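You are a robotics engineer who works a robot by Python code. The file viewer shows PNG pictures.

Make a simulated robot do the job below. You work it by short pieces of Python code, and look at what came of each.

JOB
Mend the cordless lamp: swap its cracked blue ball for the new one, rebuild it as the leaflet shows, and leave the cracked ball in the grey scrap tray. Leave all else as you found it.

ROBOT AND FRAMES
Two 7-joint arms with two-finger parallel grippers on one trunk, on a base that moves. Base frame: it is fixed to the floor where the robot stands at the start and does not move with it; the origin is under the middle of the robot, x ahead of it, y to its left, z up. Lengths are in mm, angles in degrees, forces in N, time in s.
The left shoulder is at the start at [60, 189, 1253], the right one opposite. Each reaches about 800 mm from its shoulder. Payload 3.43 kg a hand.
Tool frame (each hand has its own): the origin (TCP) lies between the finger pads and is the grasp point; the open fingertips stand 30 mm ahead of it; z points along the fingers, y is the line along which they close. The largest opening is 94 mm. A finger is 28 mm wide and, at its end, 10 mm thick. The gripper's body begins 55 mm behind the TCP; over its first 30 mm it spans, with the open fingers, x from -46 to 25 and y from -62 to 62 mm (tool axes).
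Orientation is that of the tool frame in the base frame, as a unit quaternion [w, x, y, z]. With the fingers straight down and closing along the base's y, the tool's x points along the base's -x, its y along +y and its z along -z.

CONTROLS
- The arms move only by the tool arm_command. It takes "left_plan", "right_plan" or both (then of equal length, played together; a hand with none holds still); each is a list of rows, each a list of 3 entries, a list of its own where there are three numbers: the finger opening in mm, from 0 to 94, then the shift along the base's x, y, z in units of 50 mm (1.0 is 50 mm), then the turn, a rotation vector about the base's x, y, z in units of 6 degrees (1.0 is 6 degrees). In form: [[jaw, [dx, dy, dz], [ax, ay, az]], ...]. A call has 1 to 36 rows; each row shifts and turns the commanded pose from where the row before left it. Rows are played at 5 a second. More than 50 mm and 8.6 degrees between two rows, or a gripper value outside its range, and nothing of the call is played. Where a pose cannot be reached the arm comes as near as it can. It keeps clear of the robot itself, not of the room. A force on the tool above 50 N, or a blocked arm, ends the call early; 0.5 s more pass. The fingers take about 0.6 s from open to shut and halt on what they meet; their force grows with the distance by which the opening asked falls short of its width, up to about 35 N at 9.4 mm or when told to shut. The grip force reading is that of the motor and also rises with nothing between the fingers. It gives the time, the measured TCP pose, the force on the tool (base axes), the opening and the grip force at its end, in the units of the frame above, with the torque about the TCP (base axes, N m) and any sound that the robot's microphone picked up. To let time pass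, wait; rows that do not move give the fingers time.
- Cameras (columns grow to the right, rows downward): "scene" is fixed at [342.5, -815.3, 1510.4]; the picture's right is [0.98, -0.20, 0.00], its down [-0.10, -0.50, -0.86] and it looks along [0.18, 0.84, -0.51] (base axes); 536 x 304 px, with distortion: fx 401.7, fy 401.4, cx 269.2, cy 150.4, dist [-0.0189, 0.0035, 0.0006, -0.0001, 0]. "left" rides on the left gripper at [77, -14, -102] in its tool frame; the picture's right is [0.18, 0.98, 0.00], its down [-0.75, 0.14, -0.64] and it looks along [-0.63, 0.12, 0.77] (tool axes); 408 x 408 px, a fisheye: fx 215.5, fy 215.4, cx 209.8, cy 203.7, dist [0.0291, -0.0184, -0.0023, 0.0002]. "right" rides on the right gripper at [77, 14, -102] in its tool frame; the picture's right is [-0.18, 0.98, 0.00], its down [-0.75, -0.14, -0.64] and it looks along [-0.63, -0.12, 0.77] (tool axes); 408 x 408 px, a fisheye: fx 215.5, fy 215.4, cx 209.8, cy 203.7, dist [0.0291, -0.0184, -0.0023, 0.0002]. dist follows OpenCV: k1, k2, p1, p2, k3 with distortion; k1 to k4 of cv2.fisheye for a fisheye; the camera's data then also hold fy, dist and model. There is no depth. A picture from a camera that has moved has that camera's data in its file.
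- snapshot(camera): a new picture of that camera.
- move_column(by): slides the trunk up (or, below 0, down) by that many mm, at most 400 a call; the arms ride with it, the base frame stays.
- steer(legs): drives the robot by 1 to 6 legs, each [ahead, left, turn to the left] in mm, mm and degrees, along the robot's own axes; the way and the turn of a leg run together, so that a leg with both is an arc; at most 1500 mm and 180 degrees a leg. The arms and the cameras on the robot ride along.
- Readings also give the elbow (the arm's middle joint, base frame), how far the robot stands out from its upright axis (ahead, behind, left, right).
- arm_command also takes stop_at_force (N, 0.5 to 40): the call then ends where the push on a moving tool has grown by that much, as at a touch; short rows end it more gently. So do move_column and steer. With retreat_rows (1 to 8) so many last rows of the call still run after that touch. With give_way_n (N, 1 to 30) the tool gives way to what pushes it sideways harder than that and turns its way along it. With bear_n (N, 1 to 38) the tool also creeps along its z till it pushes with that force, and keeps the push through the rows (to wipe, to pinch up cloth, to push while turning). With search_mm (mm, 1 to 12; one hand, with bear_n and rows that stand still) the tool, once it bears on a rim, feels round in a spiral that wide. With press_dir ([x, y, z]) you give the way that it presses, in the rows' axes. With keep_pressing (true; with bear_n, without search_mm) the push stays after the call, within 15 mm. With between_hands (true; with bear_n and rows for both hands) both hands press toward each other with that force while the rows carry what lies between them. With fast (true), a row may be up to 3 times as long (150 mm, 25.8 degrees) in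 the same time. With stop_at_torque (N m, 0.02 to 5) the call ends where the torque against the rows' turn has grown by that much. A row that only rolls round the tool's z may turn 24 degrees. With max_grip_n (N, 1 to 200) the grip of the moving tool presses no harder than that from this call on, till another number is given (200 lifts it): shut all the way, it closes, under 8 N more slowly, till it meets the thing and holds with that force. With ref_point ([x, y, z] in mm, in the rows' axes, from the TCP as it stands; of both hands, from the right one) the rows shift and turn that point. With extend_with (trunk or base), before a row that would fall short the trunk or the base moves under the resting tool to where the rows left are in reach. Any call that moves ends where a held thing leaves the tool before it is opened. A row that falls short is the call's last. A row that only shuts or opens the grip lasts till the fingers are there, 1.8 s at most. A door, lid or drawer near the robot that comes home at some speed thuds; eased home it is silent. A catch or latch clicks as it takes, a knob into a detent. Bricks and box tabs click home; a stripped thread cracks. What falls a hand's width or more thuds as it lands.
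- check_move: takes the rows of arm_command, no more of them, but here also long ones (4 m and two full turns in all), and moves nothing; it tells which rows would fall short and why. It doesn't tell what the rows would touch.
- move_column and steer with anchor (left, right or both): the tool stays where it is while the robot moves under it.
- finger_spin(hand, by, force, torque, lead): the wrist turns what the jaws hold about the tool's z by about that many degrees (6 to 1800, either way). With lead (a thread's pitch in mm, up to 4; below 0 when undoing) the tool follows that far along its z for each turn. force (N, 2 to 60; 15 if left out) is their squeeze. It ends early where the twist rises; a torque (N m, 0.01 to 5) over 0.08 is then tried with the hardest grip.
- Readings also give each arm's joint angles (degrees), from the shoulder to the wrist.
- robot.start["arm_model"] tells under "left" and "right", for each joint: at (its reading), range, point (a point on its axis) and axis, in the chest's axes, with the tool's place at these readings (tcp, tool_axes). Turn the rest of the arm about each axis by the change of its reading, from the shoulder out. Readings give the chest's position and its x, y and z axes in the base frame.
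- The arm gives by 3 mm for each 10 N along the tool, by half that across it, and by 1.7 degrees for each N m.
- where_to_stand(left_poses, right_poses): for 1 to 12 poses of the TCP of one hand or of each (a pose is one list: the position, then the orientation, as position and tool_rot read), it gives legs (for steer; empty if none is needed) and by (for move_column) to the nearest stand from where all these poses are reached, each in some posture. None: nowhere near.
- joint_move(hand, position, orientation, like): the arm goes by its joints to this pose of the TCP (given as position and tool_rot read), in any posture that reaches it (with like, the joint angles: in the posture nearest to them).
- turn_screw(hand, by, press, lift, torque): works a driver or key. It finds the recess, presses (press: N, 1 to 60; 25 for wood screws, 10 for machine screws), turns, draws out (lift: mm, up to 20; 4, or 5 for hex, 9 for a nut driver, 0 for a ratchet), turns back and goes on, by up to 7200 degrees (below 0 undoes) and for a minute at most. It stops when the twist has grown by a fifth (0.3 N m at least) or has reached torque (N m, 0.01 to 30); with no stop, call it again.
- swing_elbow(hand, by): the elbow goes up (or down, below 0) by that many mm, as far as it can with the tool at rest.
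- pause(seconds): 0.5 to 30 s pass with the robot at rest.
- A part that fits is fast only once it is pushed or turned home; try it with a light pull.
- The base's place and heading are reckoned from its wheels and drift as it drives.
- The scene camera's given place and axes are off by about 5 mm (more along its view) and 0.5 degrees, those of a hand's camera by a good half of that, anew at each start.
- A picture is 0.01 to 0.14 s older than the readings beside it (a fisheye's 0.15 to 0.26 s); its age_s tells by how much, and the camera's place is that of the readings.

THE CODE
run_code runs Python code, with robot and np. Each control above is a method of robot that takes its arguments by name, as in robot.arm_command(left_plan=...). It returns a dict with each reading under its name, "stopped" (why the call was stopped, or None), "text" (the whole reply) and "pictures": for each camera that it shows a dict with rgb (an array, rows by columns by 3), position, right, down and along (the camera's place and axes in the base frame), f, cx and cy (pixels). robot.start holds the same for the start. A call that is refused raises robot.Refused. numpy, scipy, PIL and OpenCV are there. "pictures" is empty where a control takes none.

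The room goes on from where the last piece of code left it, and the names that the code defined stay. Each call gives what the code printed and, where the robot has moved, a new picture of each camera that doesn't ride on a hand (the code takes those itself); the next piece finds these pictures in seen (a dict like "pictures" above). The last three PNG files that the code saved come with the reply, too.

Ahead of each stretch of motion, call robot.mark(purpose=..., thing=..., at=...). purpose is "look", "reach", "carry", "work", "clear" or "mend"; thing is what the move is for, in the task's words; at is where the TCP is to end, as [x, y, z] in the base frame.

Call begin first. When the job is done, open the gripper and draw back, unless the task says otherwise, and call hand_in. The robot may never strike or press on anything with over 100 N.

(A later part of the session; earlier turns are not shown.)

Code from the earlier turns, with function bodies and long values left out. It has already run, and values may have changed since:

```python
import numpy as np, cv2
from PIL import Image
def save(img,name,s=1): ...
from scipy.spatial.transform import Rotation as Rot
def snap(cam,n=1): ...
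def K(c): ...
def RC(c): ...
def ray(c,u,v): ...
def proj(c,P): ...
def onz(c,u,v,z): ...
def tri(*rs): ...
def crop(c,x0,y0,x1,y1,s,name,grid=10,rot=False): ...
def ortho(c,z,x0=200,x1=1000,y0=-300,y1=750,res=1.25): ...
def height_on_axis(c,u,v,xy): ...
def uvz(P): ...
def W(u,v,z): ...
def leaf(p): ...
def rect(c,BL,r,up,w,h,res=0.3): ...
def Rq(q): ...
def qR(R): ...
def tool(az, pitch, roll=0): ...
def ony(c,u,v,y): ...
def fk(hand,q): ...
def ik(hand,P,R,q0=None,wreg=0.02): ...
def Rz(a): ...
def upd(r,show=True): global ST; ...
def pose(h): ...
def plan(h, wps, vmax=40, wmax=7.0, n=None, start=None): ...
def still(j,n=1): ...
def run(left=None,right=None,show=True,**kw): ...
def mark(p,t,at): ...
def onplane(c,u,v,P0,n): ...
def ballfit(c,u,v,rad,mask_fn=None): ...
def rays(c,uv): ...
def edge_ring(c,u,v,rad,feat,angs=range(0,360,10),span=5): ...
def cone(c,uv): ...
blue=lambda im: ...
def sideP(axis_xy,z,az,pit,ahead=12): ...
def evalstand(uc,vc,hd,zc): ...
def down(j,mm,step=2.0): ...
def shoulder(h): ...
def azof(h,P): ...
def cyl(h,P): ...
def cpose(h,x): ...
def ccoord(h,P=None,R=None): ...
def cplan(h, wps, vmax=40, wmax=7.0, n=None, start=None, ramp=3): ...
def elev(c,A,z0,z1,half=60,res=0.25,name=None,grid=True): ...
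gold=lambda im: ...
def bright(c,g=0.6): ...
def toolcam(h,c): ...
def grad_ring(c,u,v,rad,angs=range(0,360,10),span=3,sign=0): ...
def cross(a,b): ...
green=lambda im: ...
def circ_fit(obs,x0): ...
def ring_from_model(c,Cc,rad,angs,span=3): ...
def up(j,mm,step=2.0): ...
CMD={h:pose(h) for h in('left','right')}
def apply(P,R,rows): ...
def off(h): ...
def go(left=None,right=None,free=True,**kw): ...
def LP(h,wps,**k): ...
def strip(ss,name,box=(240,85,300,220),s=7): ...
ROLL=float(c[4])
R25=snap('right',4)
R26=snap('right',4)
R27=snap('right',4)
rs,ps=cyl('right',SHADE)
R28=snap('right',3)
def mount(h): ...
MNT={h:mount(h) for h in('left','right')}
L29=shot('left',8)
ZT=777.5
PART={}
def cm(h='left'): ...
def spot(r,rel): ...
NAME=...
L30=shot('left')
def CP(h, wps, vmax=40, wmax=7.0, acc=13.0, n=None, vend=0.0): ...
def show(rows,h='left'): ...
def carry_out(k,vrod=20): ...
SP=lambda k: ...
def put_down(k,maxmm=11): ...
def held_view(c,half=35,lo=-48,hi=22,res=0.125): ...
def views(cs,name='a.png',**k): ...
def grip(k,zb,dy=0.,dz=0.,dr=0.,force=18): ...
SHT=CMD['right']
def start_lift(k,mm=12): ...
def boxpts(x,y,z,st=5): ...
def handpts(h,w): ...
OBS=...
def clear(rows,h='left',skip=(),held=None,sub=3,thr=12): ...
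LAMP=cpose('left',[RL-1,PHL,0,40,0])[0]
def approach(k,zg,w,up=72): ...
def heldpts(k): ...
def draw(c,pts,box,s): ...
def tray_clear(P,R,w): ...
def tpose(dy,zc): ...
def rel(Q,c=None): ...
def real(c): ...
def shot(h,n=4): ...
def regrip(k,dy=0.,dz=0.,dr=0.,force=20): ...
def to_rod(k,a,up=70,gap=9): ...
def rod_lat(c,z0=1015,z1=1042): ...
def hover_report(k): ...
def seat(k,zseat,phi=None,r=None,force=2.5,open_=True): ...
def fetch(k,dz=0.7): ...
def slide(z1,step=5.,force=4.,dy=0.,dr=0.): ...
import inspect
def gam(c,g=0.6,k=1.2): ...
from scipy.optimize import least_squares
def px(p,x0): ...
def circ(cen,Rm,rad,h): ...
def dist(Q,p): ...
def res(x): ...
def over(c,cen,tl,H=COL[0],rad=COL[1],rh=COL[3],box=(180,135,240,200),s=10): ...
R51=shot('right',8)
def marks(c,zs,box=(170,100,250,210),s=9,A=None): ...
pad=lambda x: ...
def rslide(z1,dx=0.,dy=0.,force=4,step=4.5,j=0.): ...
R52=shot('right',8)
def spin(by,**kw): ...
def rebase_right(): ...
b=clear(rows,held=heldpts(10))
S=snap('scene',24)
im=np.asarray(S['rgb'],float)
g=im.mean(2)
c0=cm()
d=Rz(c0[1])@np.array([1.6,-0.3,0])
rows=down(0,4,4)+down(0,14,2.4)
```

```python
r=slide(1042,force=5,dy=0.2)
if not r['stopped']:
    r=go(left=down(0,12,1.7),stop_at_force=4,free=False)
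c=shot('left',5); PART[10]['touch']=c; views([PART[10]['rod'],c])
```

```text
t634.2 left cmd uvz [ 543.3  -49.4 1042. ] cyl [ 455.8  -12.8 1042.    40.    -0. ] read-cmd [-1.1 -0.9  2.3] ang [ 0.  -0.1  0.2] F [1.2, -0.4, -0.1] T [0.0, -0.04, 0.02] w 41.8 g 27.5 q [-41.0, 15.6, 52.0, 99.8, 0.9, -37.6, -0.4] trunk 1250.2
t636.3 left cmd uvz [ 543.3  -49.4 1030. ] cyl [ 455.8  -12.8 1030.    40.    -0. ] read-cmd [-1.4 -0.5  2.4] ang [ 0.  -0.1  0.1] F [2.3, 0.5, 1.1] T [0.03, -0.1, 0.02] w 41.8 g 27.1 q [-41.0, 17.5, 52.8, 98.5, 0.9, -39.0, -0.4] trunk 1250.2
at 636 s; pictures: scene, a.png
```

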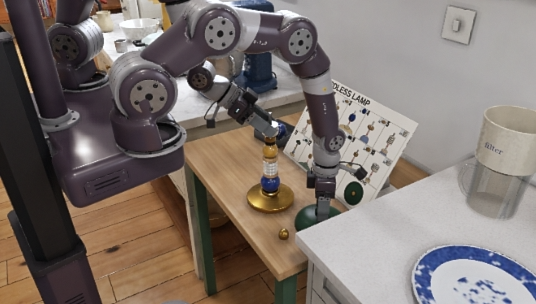

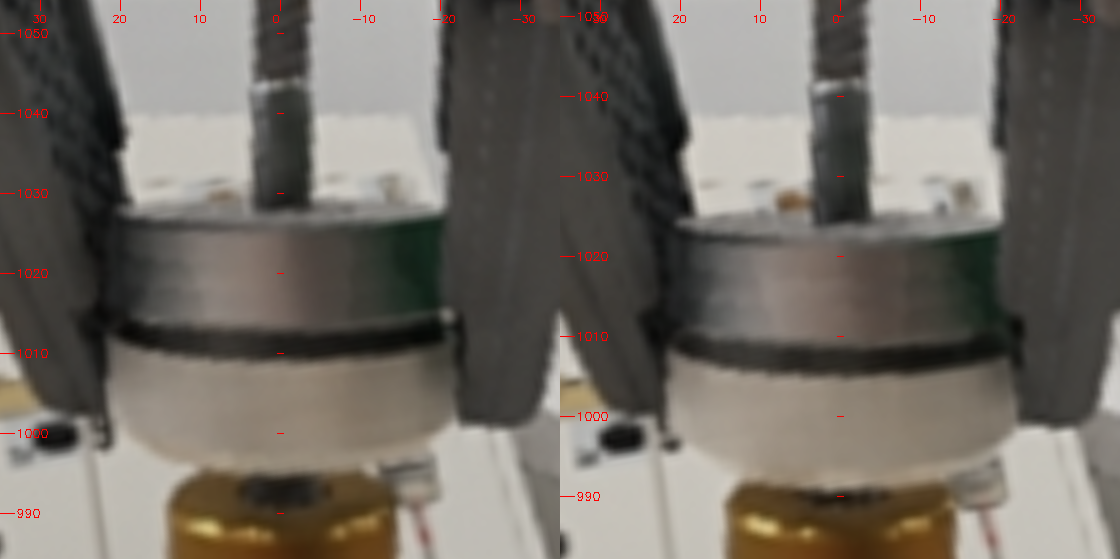

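```python
Ls=sorted([k for k,v in globals().items() if isinstance(v,dict) and 'rgb' in v and k[0] in 'LS' and k[1:].isdigit()],key=lambda s:(s[0],int(s[1:])))
for k in Ls:
    v=globals()[k]
    if k[0]=='L': print(k,np.round(v['position'],1),'cmd' in v and np.round(ccoord('left',*v['cmd']),1), v is PART[10]['rod'])
print([k for k in Ls if k[0]=='S'])
```

```text
L0 [ 348.6  288.5 1085.3] False False
L1 [ 283.9  321.7 1201.3] False False
L2 [ 510.1  439.7 1201.3] False False
L8 [ 239.5  299.6 1202. ] False False
L9 [ 225.4  363.6 1099.7] False False
L12 [335.6 147.3 931.3] False False
L16 [387.  133.6 840. ] False False
L17 [388.6 132.7 836.6] False False
L19 [387.7 132.5 835.9] False False
L29 [ 403.7  130.2 1038.2] [ 453.5  -12.7 1031.6   40.     0. ] False
L30 [ 404.1  128.8 1039.5] [ 454.2  -12.9 1032.9   40.     0. ] False
L31 [ 404.1  128.8 1047.5] [ 454.2  -12.9 1040.9   40.     0. ] False
L32 [387.8 406.  821.7] [482.   34.8 815.1  40.    0. ] False
L33 [ 404.1  128.8 1017.1] [ 454.2  -12.9 1010.5   40.     0. ] False
L34 [ 404.3  129.5 1016.5] [ 454.2  -12.8 1009.9   40.    -0. ] False
L35 [387.5 132.6 842.1] [437.2 -12.9 835.5  40.   -0. ] False
L39 [387.5 132.6 837.3] [437.2 -12.9 830.7  40.   -0. ] False
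L42 [ 404.1  128.8 1009.6] [ 454.2  -12.9 1003.    40.    -0. ] False
L43 [ 404.1  128.8 1045.6] [ 454.2  -12.9 1039.    40.    -0. ] False
L44 [417.6 348.3 821.8] [482.   24.3 815.2  40.   -0. ] False
L45 [404.1 128.8 968.1] [454.2 -12.9 961.5  40.   -0. ] False
L46 [406.1 128.6 980.1] [456.2 -12.8 973.5  40.   -0. ] False
L47 [443.5 212.4 822.1] [482.    1.8 815.5  40.   -0. ] False
L48 [406.3 129.3 956.6] [456.2 -12.7 950.   40.   -0. ] False
L49 [406.1 128.5 967.8] [456.2 -12.9 961.2  40.   -0. ] False
L50 [ 402.4  131.8 1006.6] [ 451.8  -12.5 1000.1   40.     0.2] False
L51 [406.2 129.  917.6] [456.2 -12.8 911.   40.   -0. ] False
L52 [406.7 130.5 929.6] [456.2 -12.5 923.   40.   -0. ] False
L53 [307.6 285.5 824.1] [357.   21.3 817.5  40.   -0. ] False
L54 [387.6 132.7 832.6] [437.2 -12.8 826.   40.    0. ] False
L55 [387.6 132.7 832.6] [437.2 -12.8 826.   40.    0. ] False
L56 [298.8 186.9 821.6] [339.   -3.9 815.   40.   -0. ] False
L57 [408.2 128.5 859.6] [458.2 -12.8 853.   40.    0. ] False
L58 [408.2 128.7 871.6] [458.2 -12.7 865.   40.   -0. ] False
L59 [536.2 407.1 835.6] [614.2  24.9 829.   40.    0. ] False
L60 [536.2 407.1 826.8] [614.2  24.9 820.2  40.    0. ] False
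L61 [314.2 237.  823.6] [353.6   9.1 817.   40.    0. ] False
L62 [ 406.7  128.8 1016.6] [ 456.7  -12.8 1010.    40.     0. ] False
['S0', 'S1', 'S3', 'S8', 'S12', 'S13', 'S14', 'S15', 'S18', 'S20', 'S21', 'S22', 'S25', 'S27', 'S28', 'S30', 'S31', 'S38', 'S39', 'S40', 'S50', 'S51', 'S52', 'S53', 'S59', 'S62']
at 636 s; pictures: none, as the robot has not moved
```

```python
c=shot('left',8)
ims=[held_view(x,27,-55,22,0.125) for x in (L29,PART[10]['rod'],L30,c)]
Image.fromarray(np.hstack(ims)).save('a.png')
print(np.round(ccoord('left',*PART[10]['rod']['cmd']),1))
```

```text
[ 454.2  -12.9 1032.1   40.     0. ]
at 636 s; pictures: a.png
```

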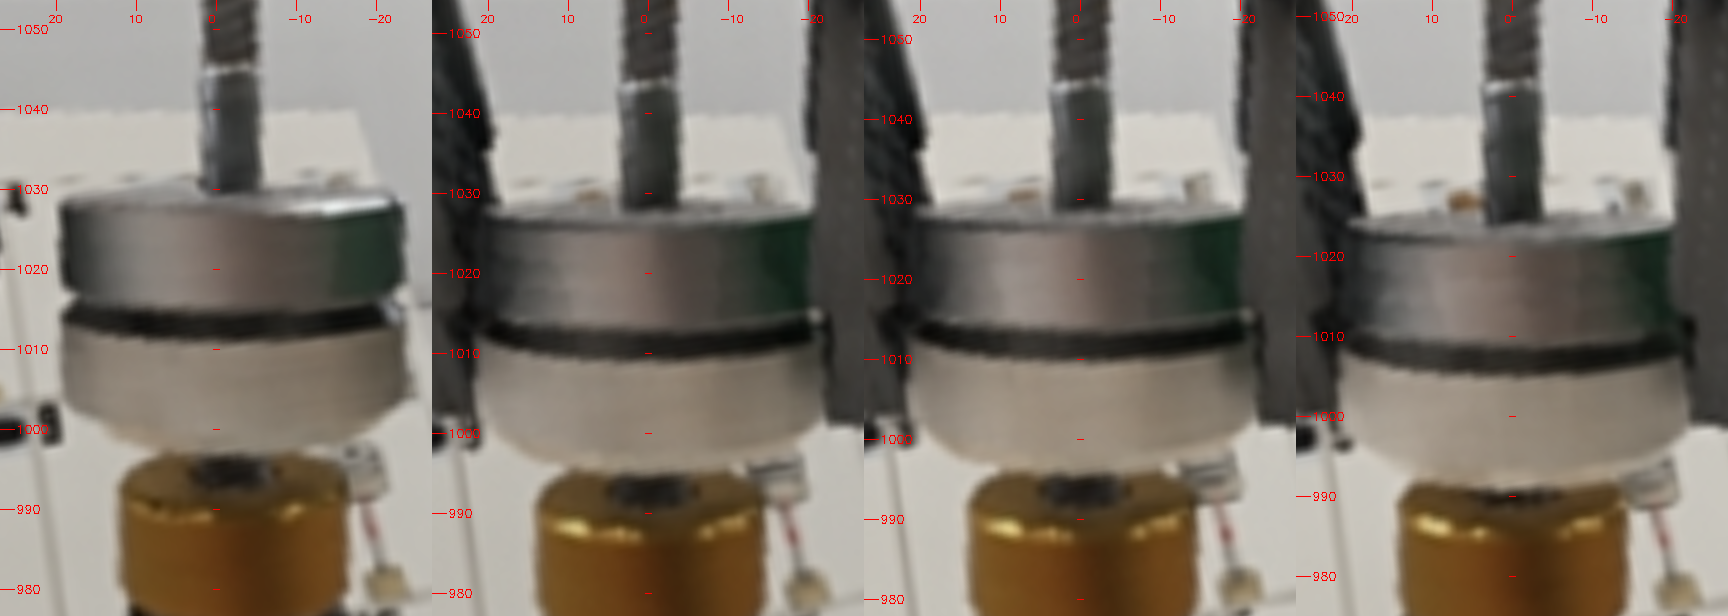

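```python
mark('work','light module (push home)',CMD['left'][0]-np.array([0,0,3]))
r=go(left=down(0,8,1.0),stop_at_force=12,free=False)
c2=shot('left',8)
ims=[held_view(x,27,-55,22,0.125) for x in (PART[10]['rod'],c,c2)]
Image.fromarray(np.hstack(ims)).save('a.png')
```

```text
t638.2 left cmd uvz [ 543.3  -49.4 1031.6] cyl [ 455.8  -12.8 1031.6   40.    -0. ] read-cmd [-0.9 -0.8  0.8] ang [-0.1 -0.5  0.4] F [3.8, 2.3, 3.9] T [-0.02, 0.04, 0.06] w 41.7 g 26.9 q [-41.1, 17.6, 52.8, 98.4, 1.1, -39.2, -0.3] trunk 1250.5
  STOP stopped in row 7 (left hand): the force on the tool changed by as much as was asked; the commanded pose now lies on the row's line, as far along as the tool got {'heard': 'snap', 'stopped in row 7 (left hand)': "the force on the tool changed by as much as was asked; the commanded pose now lies on the row's line, as far along as the tool got"}
at 638 s; pictures: scene, a.png
```

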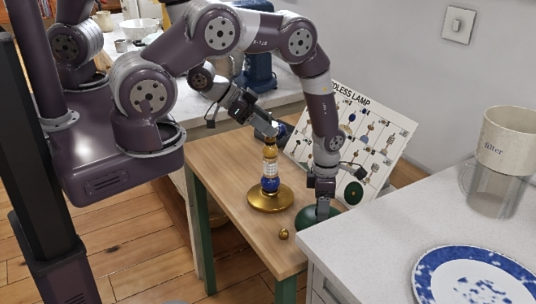

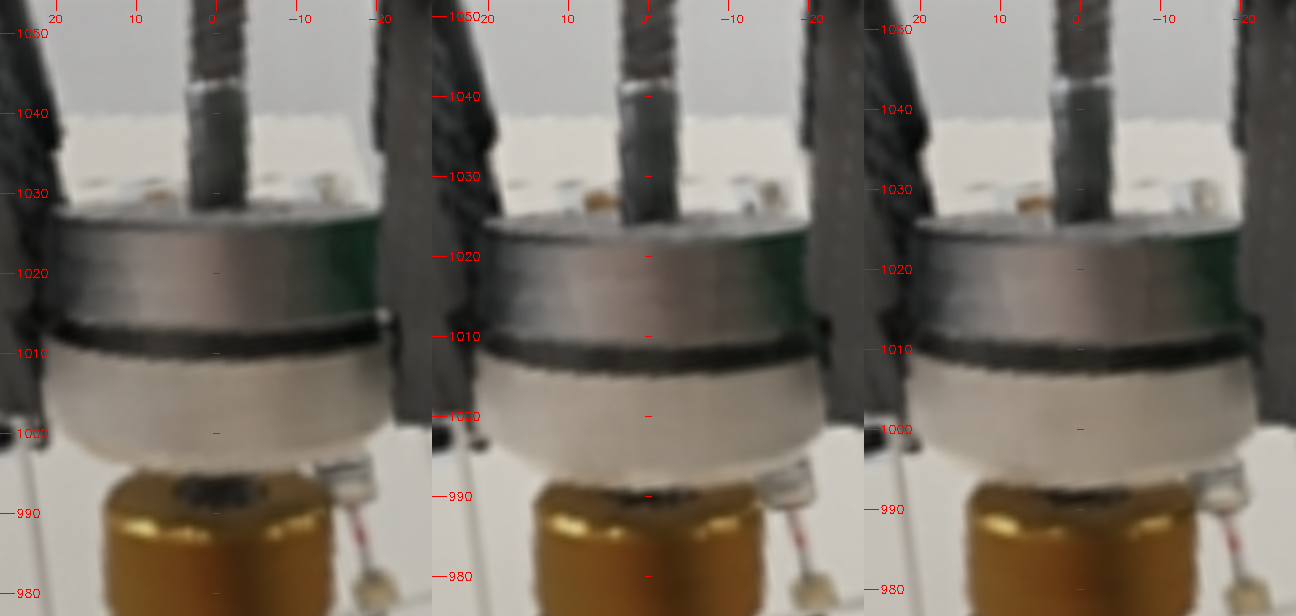

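```python
r=go(left=up(0,1.7,0.9)+still(0,3),stop_at_force=7.5,free=False)
print(r.get('left_mean force'))
c3=shot('left',8)
ims=[held_view(x,27,-55,22,0.125) for x in (c2,c3)]
Image.fromarray(np.hstack(ims)).save('a.png')
```

```text
t639.3 left cmd uvz [ 543.3  -49.4 1033.3] cyl [ 455.8  -12.8 1033.3   40.    -0. ] read-cmd [-1.1 -1.3  1.2] ang [-0.1 -0.5  0.4] F [1.87, 2.79, 4.54] T [-0.04, -0.01, 0.02] w 41.7 g 26.9 q [-41.1, 17.3, 52.8, 98.6, 1.1, -39.2, -0.2] trunk 1250.5
[1.87, 2.79, 4.54]
at 639 s; pictures: scene, a.png
```

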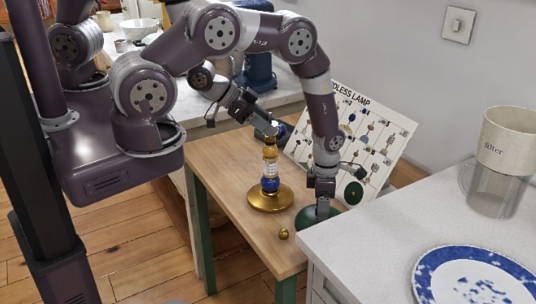

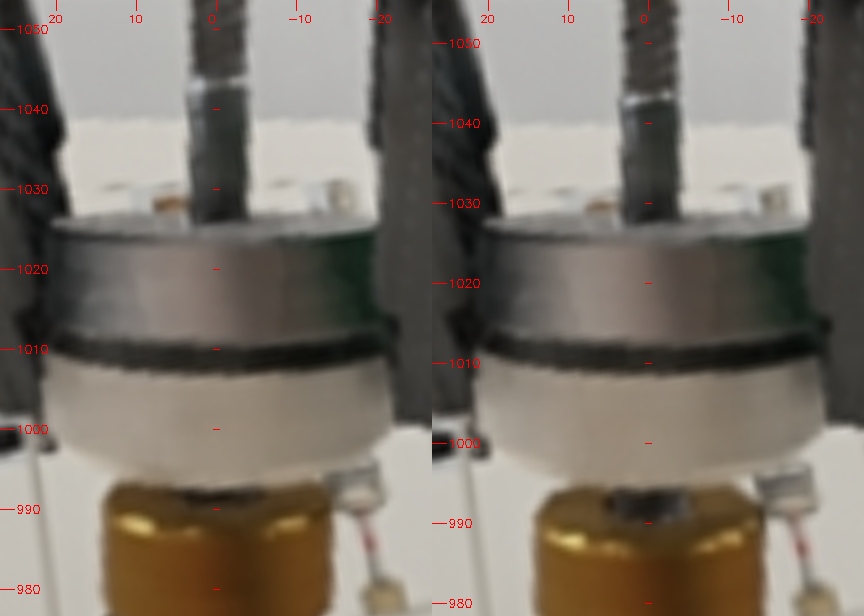

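```python
r=go(left=up(0,2.0,0.7)+still(0,3),stop_at_force=7,free=False)
c4=shot('left',8)
ims=[held_view(x,27,-55,22,0.125) for x in (PART[10]['rod'],c3,c4)]
Image.fromarray(np.hstack(ims)).save('a.png')
```

```text
t640.7 left cmd uvz [ 543.3  -49.4 1035.3] cyl [ 455.8  -12.8 1035.3   40.    -0. ] read-cmd [-1.  -1.3 -0.8] ang [-0.2 -0.2  0.5] F [2.93, 2.31, -2.18] T [-0.07, -0.09, 0.05] w 41.7 g 27.1 q [-41.1, 17.2, 52.8, 98.7, 1.1, -39.1, -0.2] trunk 1251.1
at 641 s; pictures: scene, a.png
```

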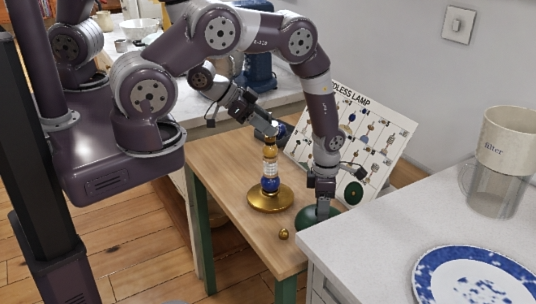

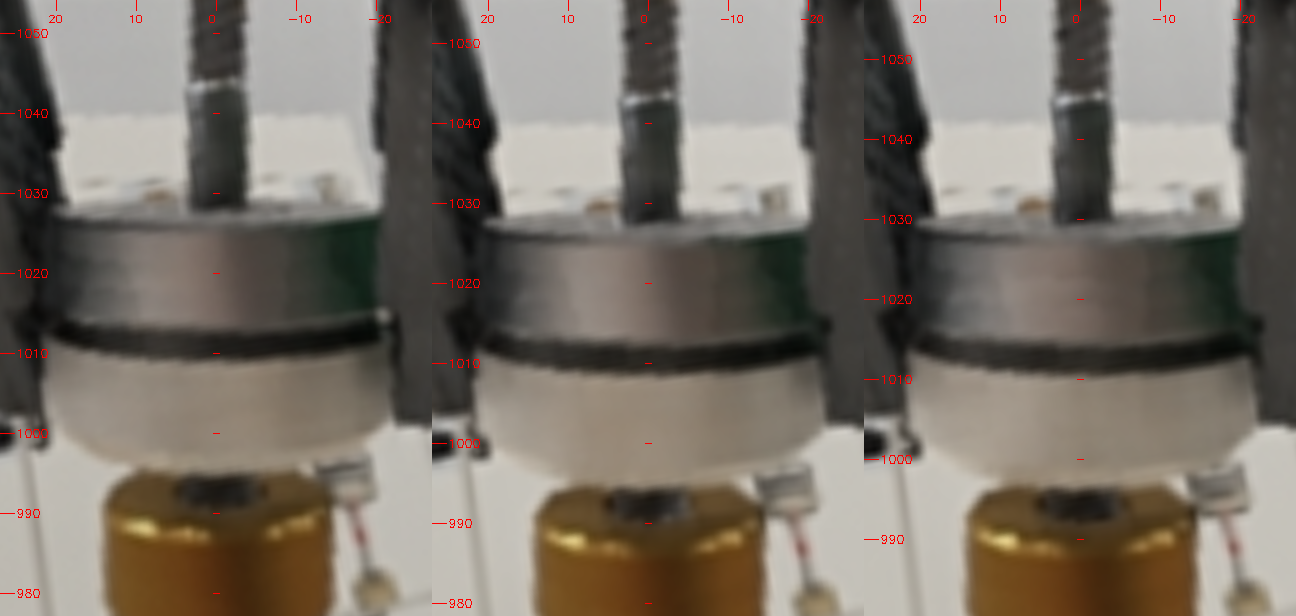

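```python
OBS['module']=(LAMP,21.5,999,1030)
mark('clear',NAME[10],cpose('left',[437.2,-12.85,1025,40,0])[0])
go(left=[[60.,[0,0,-0.8/50],[0,0,0]],[70.,[0,0,0],[0,0,0]]],free=False,max_grip_n=200)
L63=shot('left',5)
rows=CP('left',[(437.2,-12.8,1022,40,0,75,10,20),(437.2,-12.85,835.5,40,0,75,0,36)],vmax=36)
show(rows); b=clear(rows)
mark('reach','lamp foot',cpose('left',[437.2,-12.85,835.5,40,0])[0])
go(left=rows)
LFOOT=(CMD['left'][0].copy(),CMD['left'][1].copy())
mark('work','lamp foot (hold it down)',LFOOT[0]-np.array([0,0,6]))
r=go(left=still(75,5),bear_n=15,press_dir=[0,0,-1],keep_pressing=True)
CMD['left']=(LFOOT[0]+np.array([0,0,-9.5]),LFOOT[1])
R56=shot('right',6)
Image.fromarray(np.hstack([held_view(x,27,-55,22,0.125) for x in (L29,L63)])).save('b.png')
for k in ('R24','R25','R26','R27','R28'): print(k,globals()[k]['position'].round(1), 'cmd' in globals()[k] and ccoord('right',*globals()[k]['cmd']).round(1))
strip([R25,R27,R28,R56],'a.png',(160,120,260,230),4)
```

```text
t642.4 left cmd uvz [ 543.3  -49.4 1034.5] cyl [ 455.8  -12.8 1034.5   40.    -0. ] read-cmd [-1.3 -1.1 -0.8] ang [-0.3 -0.1 -0. ] F [-1.0, -0.3, 0.4] T [0.0, -0.01, 0.0] w 69.6 g 0.0 q [-40.8, 17.2, 52.7, 98.7, 0.3, -38.8, 0.1] trunk 1251.2
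10 (451,-12.8,1032) (440,-12.8,1022) (437,-12.8,1007) (437,-12.8,983) (437,-12.8,950) (437,-12.8,917) (437,-12.8,884) (437,-12.8,857) (437,-12.8,841) (437,-12.8,836)
tight: {('finger', 'foot'): (7.8, 10), ('finger', 'ball'): (8.3, 10)}
t644.8 left cmd uvz [526.9 -40.5 835.5] cyl [437.2 -12.8 835.5  40.   -0. ] read-cmd [-1.4 -0.1 -0.2] ang [-0.1 -0.3  0.2] F [-0.2, 0.2, 0.9] T [0.02, 0.03, 0.01] w 75.1 g 0.1 q [-40.9, 56.7, 58.4, 69.2, 0.3, -54.8, 0.1] trunk 1251.2
t645.9 left cmd uvz [526.9 -40.5 832.2] cyl [437.2 -12.8 832.2  40.   -0. ] read-cmd [-2.3 -0.2  0.7] ang [ 0.1 -1.   0.3] F [-2.12, -0.04, 11.97] T [0.15, -0.16, 0.08] w 75.2 g 1.4 q [-41.1, 58.1, 58.2, 68.1, 0.7, -55.4, -0.2] trunk 1250.5
  STOP None {'left_still pressing with': 15}
R24 [617.3 -88.9 912.5] False
R25 [ 625.7  112.2 1168.1] False
R26 [ 625.4  111.8 1168. ] False
R27 [ 623.5  110.7 1189.3] False
R28 [726.1 -60.2 988. ] False
at 646 s; pictures: scene, b.png, a.png
```

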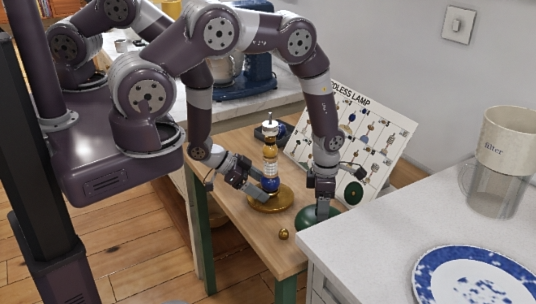

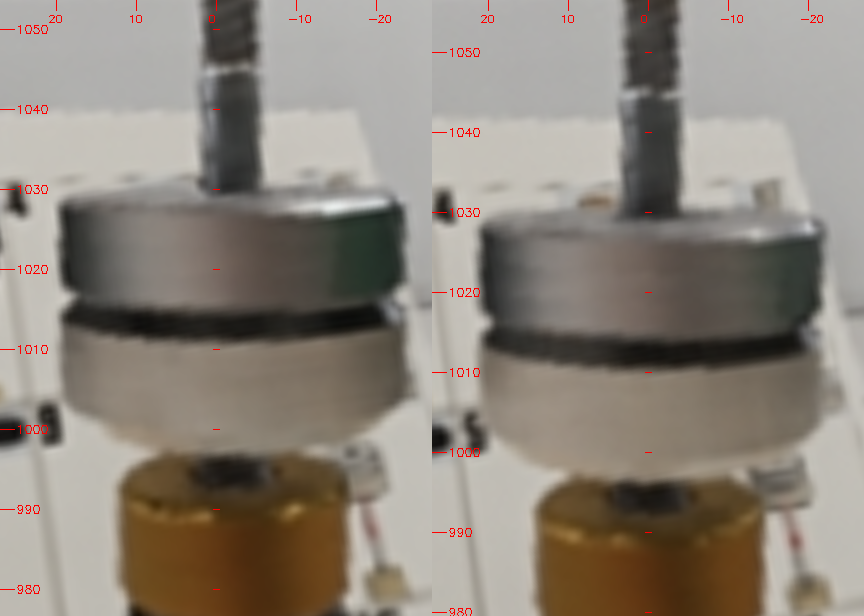

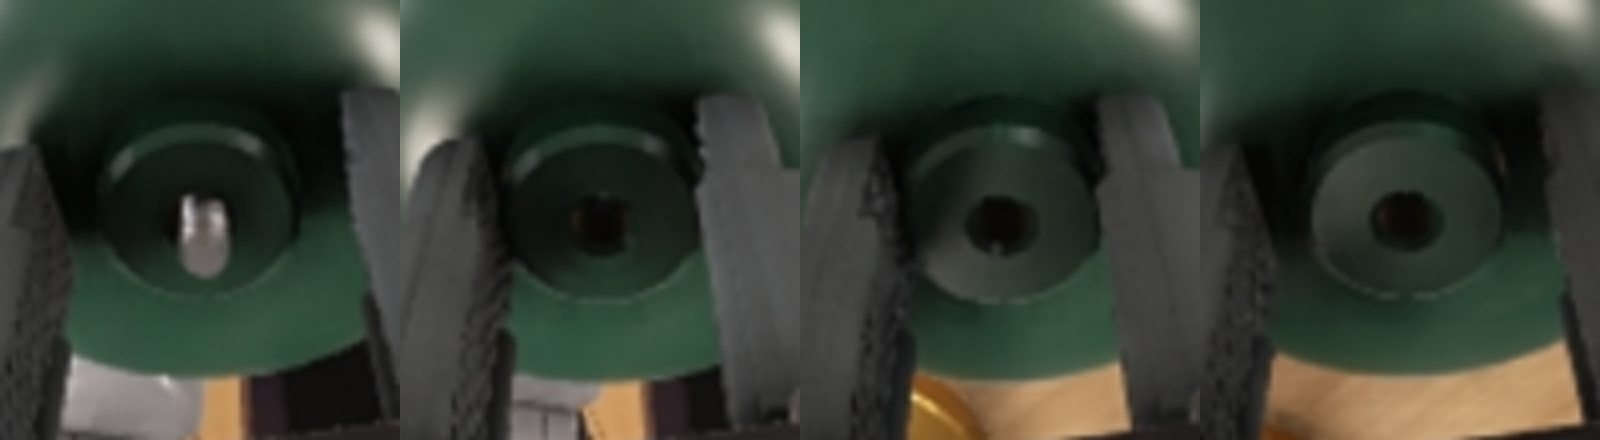

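```python
mark('reach','green shade',SHT[0])
P,R=CMD['right']; d=R[:,1]*0.8+np.array([0,0,-0.6])
r=go(right=[[48.,[float(x) for x in d/50],[0,0,0]]]+still(0,3),free=False,max_grip_n=30)
R57=shot('right',6)
strip([gam(R26),gam(R28),gam(R57)],'a.png',(175,135,245,205),8)
rt,pt=cyl('right',W(555.2,-55.3,0))[:2]; print(rt,pt)
rows=CP('right',[(rs,ps,1120,90,ROLL,0,50),(385,25,1175,90,ROLL,0,35),(rt,pt,1170,90,ROLL,0,12),(rt,pt,1150,90,ROLL,0,0,14)],vmax=40)
show(rows,'right')
hs=np.array([[rad*np.cos(a),rad*np.sin(a),z] for a in np.linspace(0,6.28,36) for rad,z in ((72,70),(60,45),(40,36),(20,39))])
b=clear(rows,'right',held=hs,skip=('shade',))
```

```text
t647.2 right cmd uvz [ 619.6 -220.7  847.6] cyl [ 402.7   13.3  847.6   90.  -150.8] read-cmd [ 0.3  1.2 -0.4] ang [ 0.3  0.2 -0.1] F [-0.44, 0.15, 0.2] T [0.06, -0.08, 0.02] w 36.5 g 28.1 q [14.5, 56.9, 33.8, 72.5, 0.9, 17.0, -151.5] trunk 1250.5
  STOP None {'left_still pressing with': 15}
364.04894850876286 39.39806553380913
16 (403,13.3,854) (403,13.3,872) (403,13.3,901) (403,13.3,939) (403,13.3,978) (403,13.3,1016) (403,13.3,1054) (403,13.7,1093) (399,16.0,1127) (393,20.1,1152) (385,24.9,1169) (377,30.4,1173) (370,35.2,1171) (366,38.4,1170) (364,39.4,1156) (364,39.4,1150)
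tight: {('held', 'table'): (2.1, 1)}
at 647 s; pictures: scene, a.png
```

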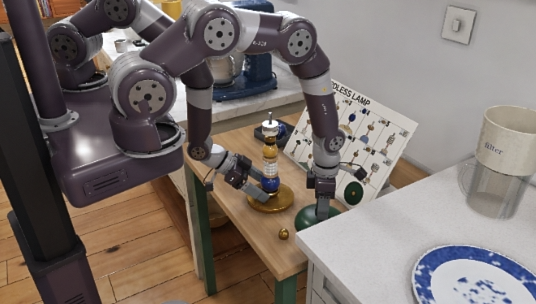

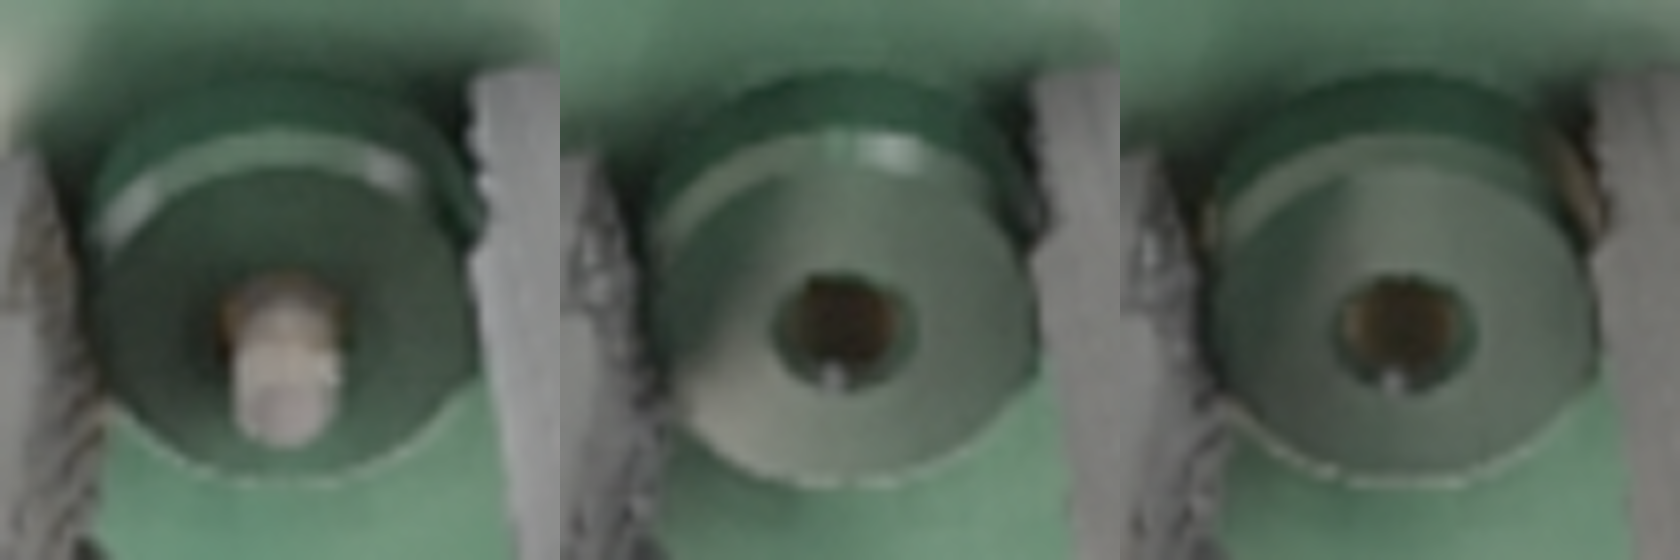

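```python
OBS.pop('shade')
mark('carry','green shade',cpose('right',[rt,pt,1068.5,90,ROLL])[0])
r=go(right=rows)
R58=shot('right',6); S58=snap('scene',16)
b=elev(S58,LAMP,1000,1180,95,0.16)
Image.fromarray(b).save('a.png')
strip([gam(R57),gam(R58)],'b.png',(175,135,245,205),8)
```

```text
t650.7 right cmd uvz [ 555.2  -55.3 1150. ] cyl [ 364.    39.4 1150.    90.  -150.7] read-cmd [-1.1  0.7 -0.6] ang [ 0.5  0.4 -0.3] F [0.4, 1.1, -0.9] T [0.0, 0.0, -0.01] w 36.5 g 27.7 q [-11.5, 9.9, 24.6, 99.6, 0.7, 45.9, -150.9] trunk 1250.5
  STOP None {'left_still pressing with': 15}
at 651 s; pictures: scene, a.png, b.png
```

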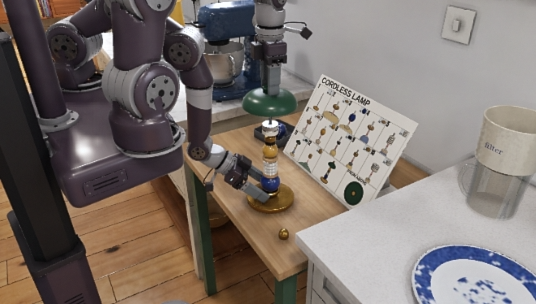

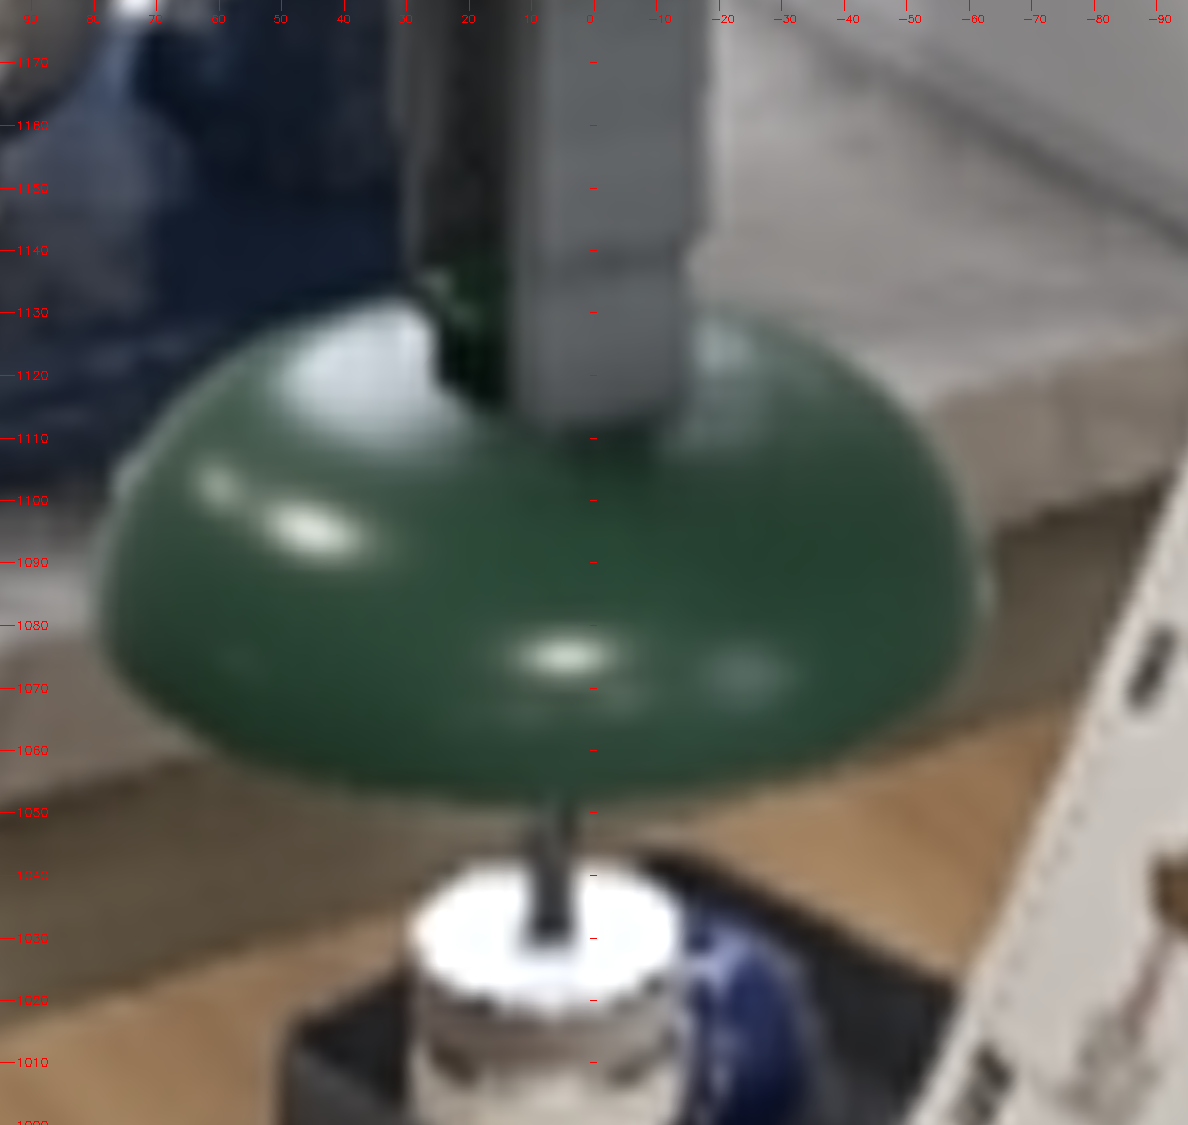

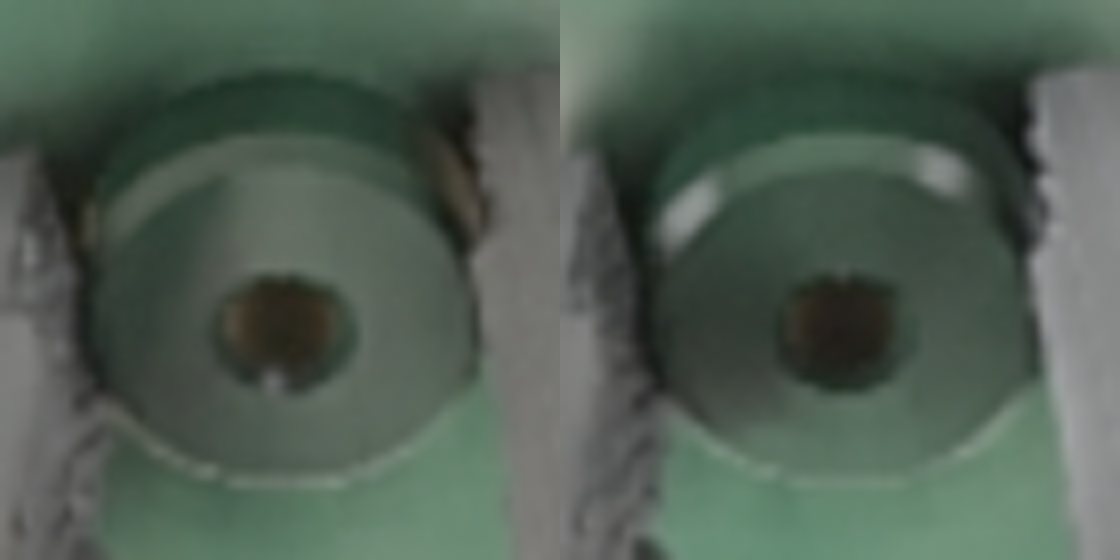

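```python
r=go(right=CP('right',[(rt+0.3,pt-0.03,1108,90,ROLL,0)],vmax=16,acc=9),free=False)
r=go(right=down(0,26,2.6),stop_at_force=3.5,free=False)
R59=shot('right',6)
strip([gam(R26),gam(R59)],'b.png',(175,135,245,205),8)
```

```text
t652.0 right cmd uvz [ 555.5  -55.4 1108. ] cyl [ 364.3   39.4 1108.    90.  -150.7] read-cmd [-0.4  1.2 -0.3] ang [ 0.4  0.3 -0.3] F [0.1, 0.0, -2.1] T [-0.02, 0.0, -0.01] w 36.5 g 27.6 q [-11.3, 13.4, 27.9, 99.6, 0.8, 39.0, -151.3] trunk 1250.5
  STOP None {'left_still pressing with': 15}
t653.7 right cmd uvz [ 555.5  -55.4 1098.9] cyl [ 364.3   39.4 1098.9   90.  -150.7] read-cmd [-0.1 -0.1 -0.2] ang [ 0.4  0.3 -0.3] F [0.2, 0.2, -1.4] T [0.0, 0.04, 0.0] w 36.5 g 27.8 q [-11.3, 14.3, 28.8, 99.7, 0.8, 37.3, -151.3] trunk 1250.4
  STOP stopped in row 6 (right hand): the force on the tool changed by as much as was asked; the commanded pose now lies on the row's line, as far along as the tool got {'left_still pressing with': 15, 'stopped in row 6 (right hand)': "the force on the tool changed by as much as was asked; the commanded pose now lies on the row's line, as far along as the tool got"}
at 654 s; pictures: scene, b.png
```

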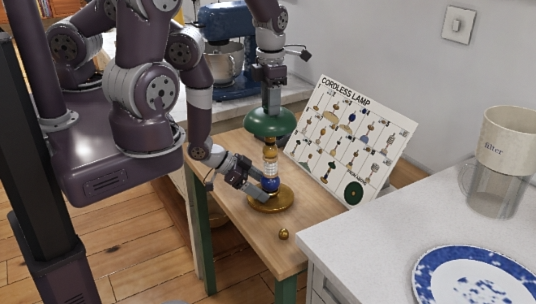

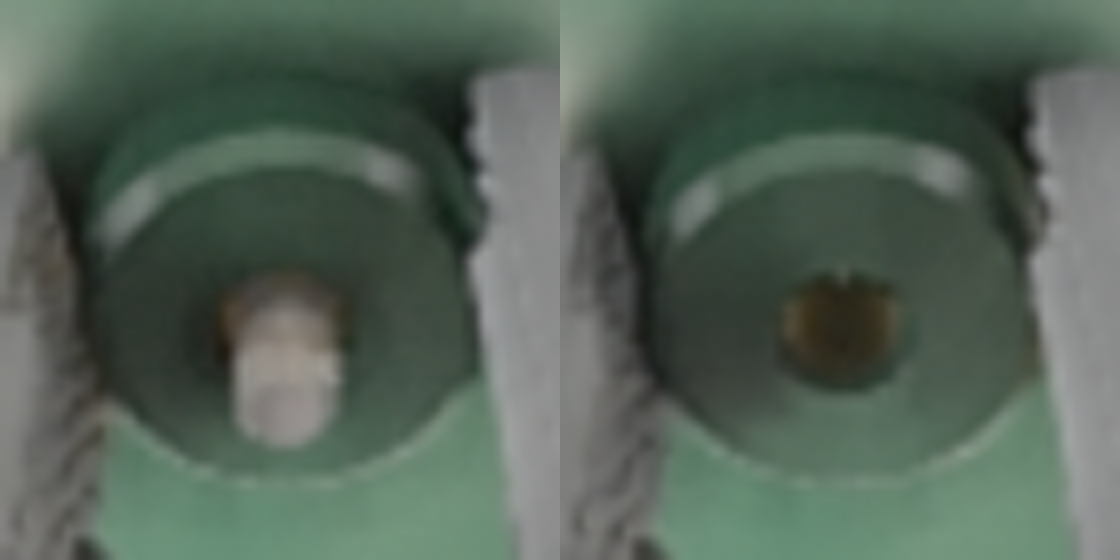

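```python
R59=shot('right',12); S59b=snap('scene',16)
u8=lambda c:np.clip(c['rgb'],0,255).astype('uint8')
Image.fromarray(np.hstack([u8(R51),u8(R59),u8(R27)])).resize((1836,612),Image.LANCZOS).save('a.png')
b=elev(S59b,LAMP,960,1130,95,0.16); Image.fromarray(b).save('b.png')
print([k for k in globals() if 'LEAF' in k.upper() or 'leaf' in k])
```

```text
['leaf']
at 654 s; pictures: a.png, b.png
```

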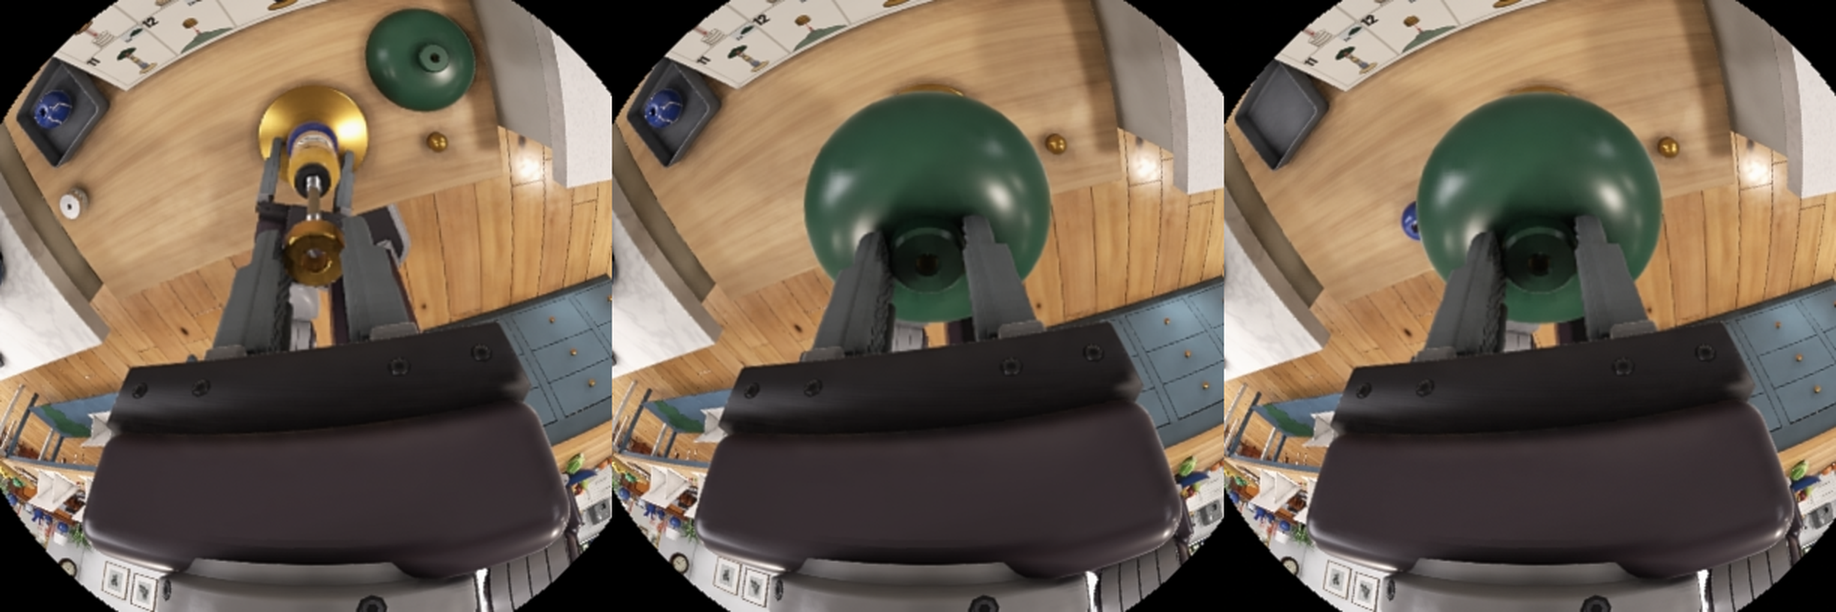

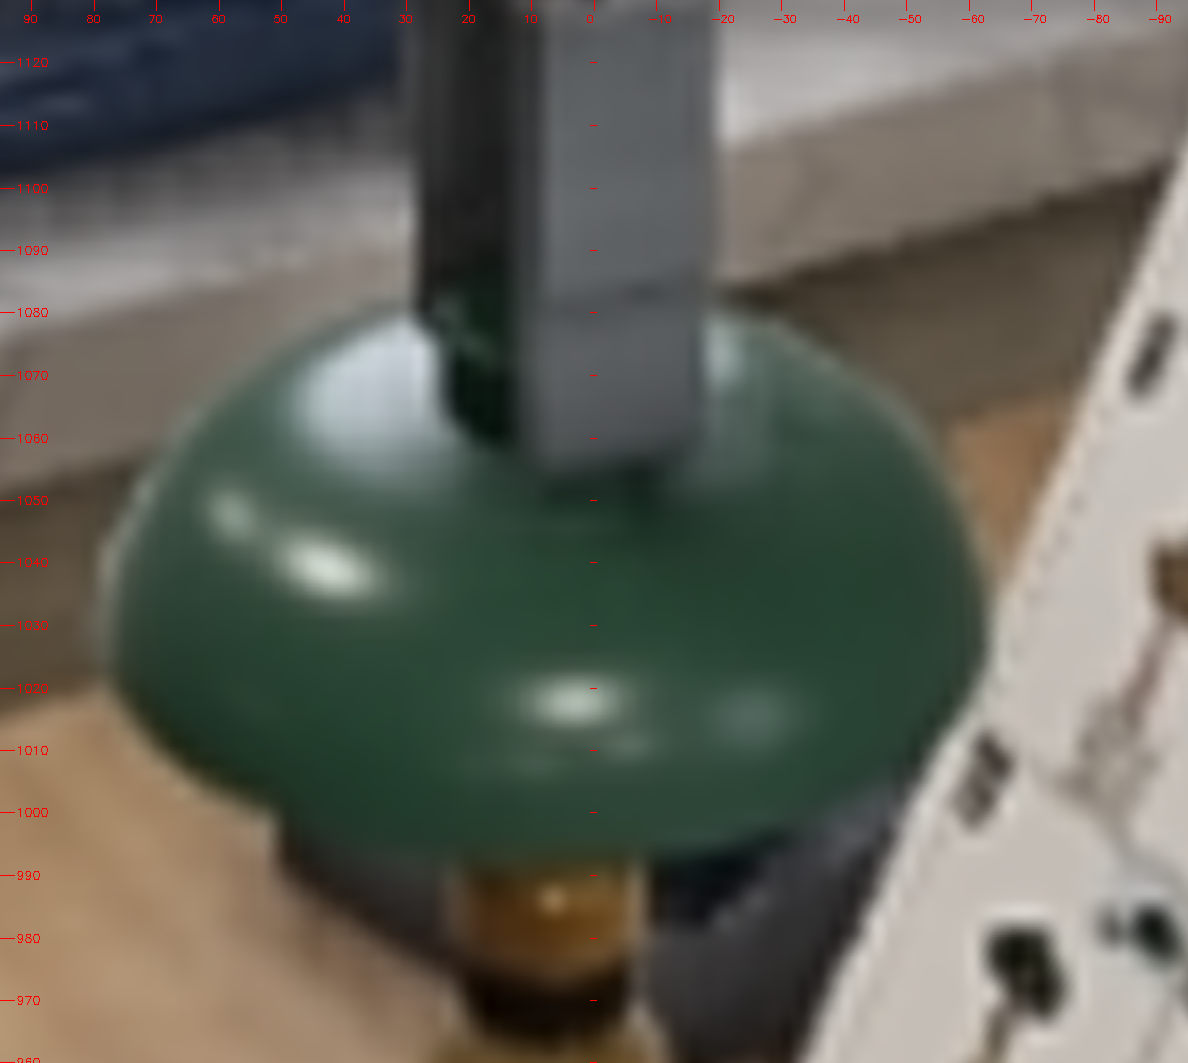

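```python
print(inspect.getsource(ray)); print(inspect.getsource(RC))
def depthpt(c,p):
    d=np.ravel(ray(c,p)); d=d/np.linalg.norm(d); O=c['position']; best=2500.; nm='far'
    ua=np.array([np.cos(np.radians(17.3)),np.sin(np.radians(17.3)),0]); n=ua*272.5-np.array([0,0,144.]); n/=np.linalg.norm(n)
    t=(W(716,0,ZT)-O)@n/(d@n); q=uvz(O+t*d)
    if t>0 and ZT<=q[2]<1050 and -268<q[1]<150: return O+t*d,'leaf'
    if d[2]<0:
        for z,nm_,test in((900,'ctr',lambda q:(q[1]<-335 or q[1]>410) and q[0]>420),(ZT,'table',lambda q:425<q[0]<900 and -325<q[1]<400),(0,'floor',lambda q:True)):
            t=(z-O[2])/d[2]; q=uvz(O+t*d)
            if t<2500 and test(q): return O+t*d,nm_
    return O+best*d,'far'
M=np.zeros((408,408),'uint8')
for poly in ([(48,38),(85,6),(175,3),(150,14),(88,55)],[(20,130),(30,115),(75,100),(100,62),(170,28),(235,10),(240,50),(165,55),(120,110),(115,165),(70,185)],[(10,85),(35,45),(22,100)],
             [(285,85),(325,80),(330,110),(290,118)],[(295,135),(370,135),(400,130),(402,185),(335,210),(295,205)],[(345,215),(402,192),(402,285),(372,295),(358,255)],[(5,255),(60,235),(80,200),(130,190),(135,232),(80,240),(68,285),(50,340),(30,340)],[(35,362),(100,372),(105,403),(70,400)],[(385,305),(403,300),(385,355)]):
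    cv2.fillPoly(M,[np.array(poly,'int32')],255)
def reg(A,B,show_=False):
    g=lambda c:cv2.resize(np.clip(np.asarray(c['rgb'],float).mean(2),0,255).astype('float32'),None,fx=2,fy=2,interpolation=cv2.INTER_CUBIC)
    def nrm(x): y=x-cv2.GaussianBlur(x,(0,0),10); return np.clip(128+y*2.2,0,255).astype('uint8')
    a,b=nrm(g(A)),nrm(g(B)); p=cv2.goodFeaturesToTrack(a,500,0.004,7,mask=cv2.resize(M,None,fx=2,fy=2),blockSize=7)
    pa=(p[:,0]+.5)/2-.5; X=[depthpt(A,q) for q in pa]; nm=np.array([x[1] for x in X]); X=np.array([x[0] for x in X])
    g0=((proj(B,X)+.5)*2-.5).astype('float32')[:,None]
    q,st,er=cv2.calcOpticalFlowPyrLK(a,b,p,g0.copy(),winSize=(21,21),maxLevel=1,flags=cv2.OPTFLOW_USE_INITIAL_FLOW); ok=st[:,0]>0; pb=(q[:,0]+.5)/2-.5
    def cam(x):
        C=dict(B); Rm=Rot.from_rotvec(np.radians(x[3:])).as_matrix(); C['position']=B['position']+x[:3]
        for k in('right','down','along'): C[k]=Rm@B[k]
        return C
    f=least_squares(lambda x:(proj(cam(x),X[ok])-pb[ok]).ravel(),np.zeros(6),loss='soft_l1',f_scale=0.1); C=cam(f.x)
    e=np.linalg.norm(f.fun.reshape(-1,2),axis=1); print({k:(int((nm[ok]==k).sum()),round(float(np.median(e[nm[ok]==k])),2)) for k in set(nm[ok])})
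    return C
def tool_of(C):
    m=MNT['right']; Rc=np.array([C[k] for k in('right','down','along')]); Rm=np.array([m[k] for k in('right','down','along')]); R=Rc.T@Rm
    return C['position']-R@m['position'],R
PA,RA=tool_of(R59)
for nm_,B,pt_ in(('R51',R51,[1.3,-1.6,1108-1044]),('R27',R27,[-1.3,-0.2,30]),('R26',R26,[-1.3,0.1,15]),('R52',R52,[0.5,1.3,0]),('R58',R58,[0,0,30])):
    C=reg(R59,B); P,R=tool_of(C); Q=P+R@np.array(pt_); print(nm_,'TCP uvz',uvz(P),'rod in present tool frame',(RA.T@(Q-PA)).round(1))
```

```text
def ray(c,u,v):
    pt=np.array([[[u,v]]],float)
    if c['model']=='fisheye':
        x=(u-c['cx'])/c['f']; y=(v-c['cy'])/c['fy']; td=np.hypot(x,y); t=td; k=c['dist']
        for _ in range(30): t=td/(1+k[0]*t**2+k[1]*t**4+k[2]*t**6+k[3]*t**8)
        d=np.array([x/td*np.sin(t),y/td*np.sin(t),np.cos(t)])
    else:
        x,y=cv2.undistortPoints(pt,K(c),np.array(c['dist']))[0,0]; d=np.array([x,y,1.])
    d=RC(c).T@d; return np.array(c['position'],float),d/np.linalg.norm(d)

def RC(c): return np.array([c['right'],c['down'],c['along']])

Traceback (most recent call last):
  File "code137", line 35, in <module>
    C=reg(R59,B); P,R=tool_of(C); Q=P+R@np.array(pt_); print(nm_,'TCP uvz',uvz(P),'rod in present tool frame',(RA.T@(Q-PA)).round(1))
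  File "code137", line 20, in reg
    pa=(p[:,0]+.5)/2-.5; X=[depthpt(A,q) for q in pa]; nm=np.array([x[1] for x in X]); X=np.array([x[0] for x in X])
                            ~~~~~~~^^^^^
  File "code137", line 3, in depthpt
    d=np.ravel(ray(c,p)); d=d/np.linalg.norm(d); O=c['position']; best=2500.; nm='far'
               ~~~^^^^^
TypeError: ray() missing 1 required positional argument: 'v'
at 654 s; pictures: none, as the robot has not moved
```

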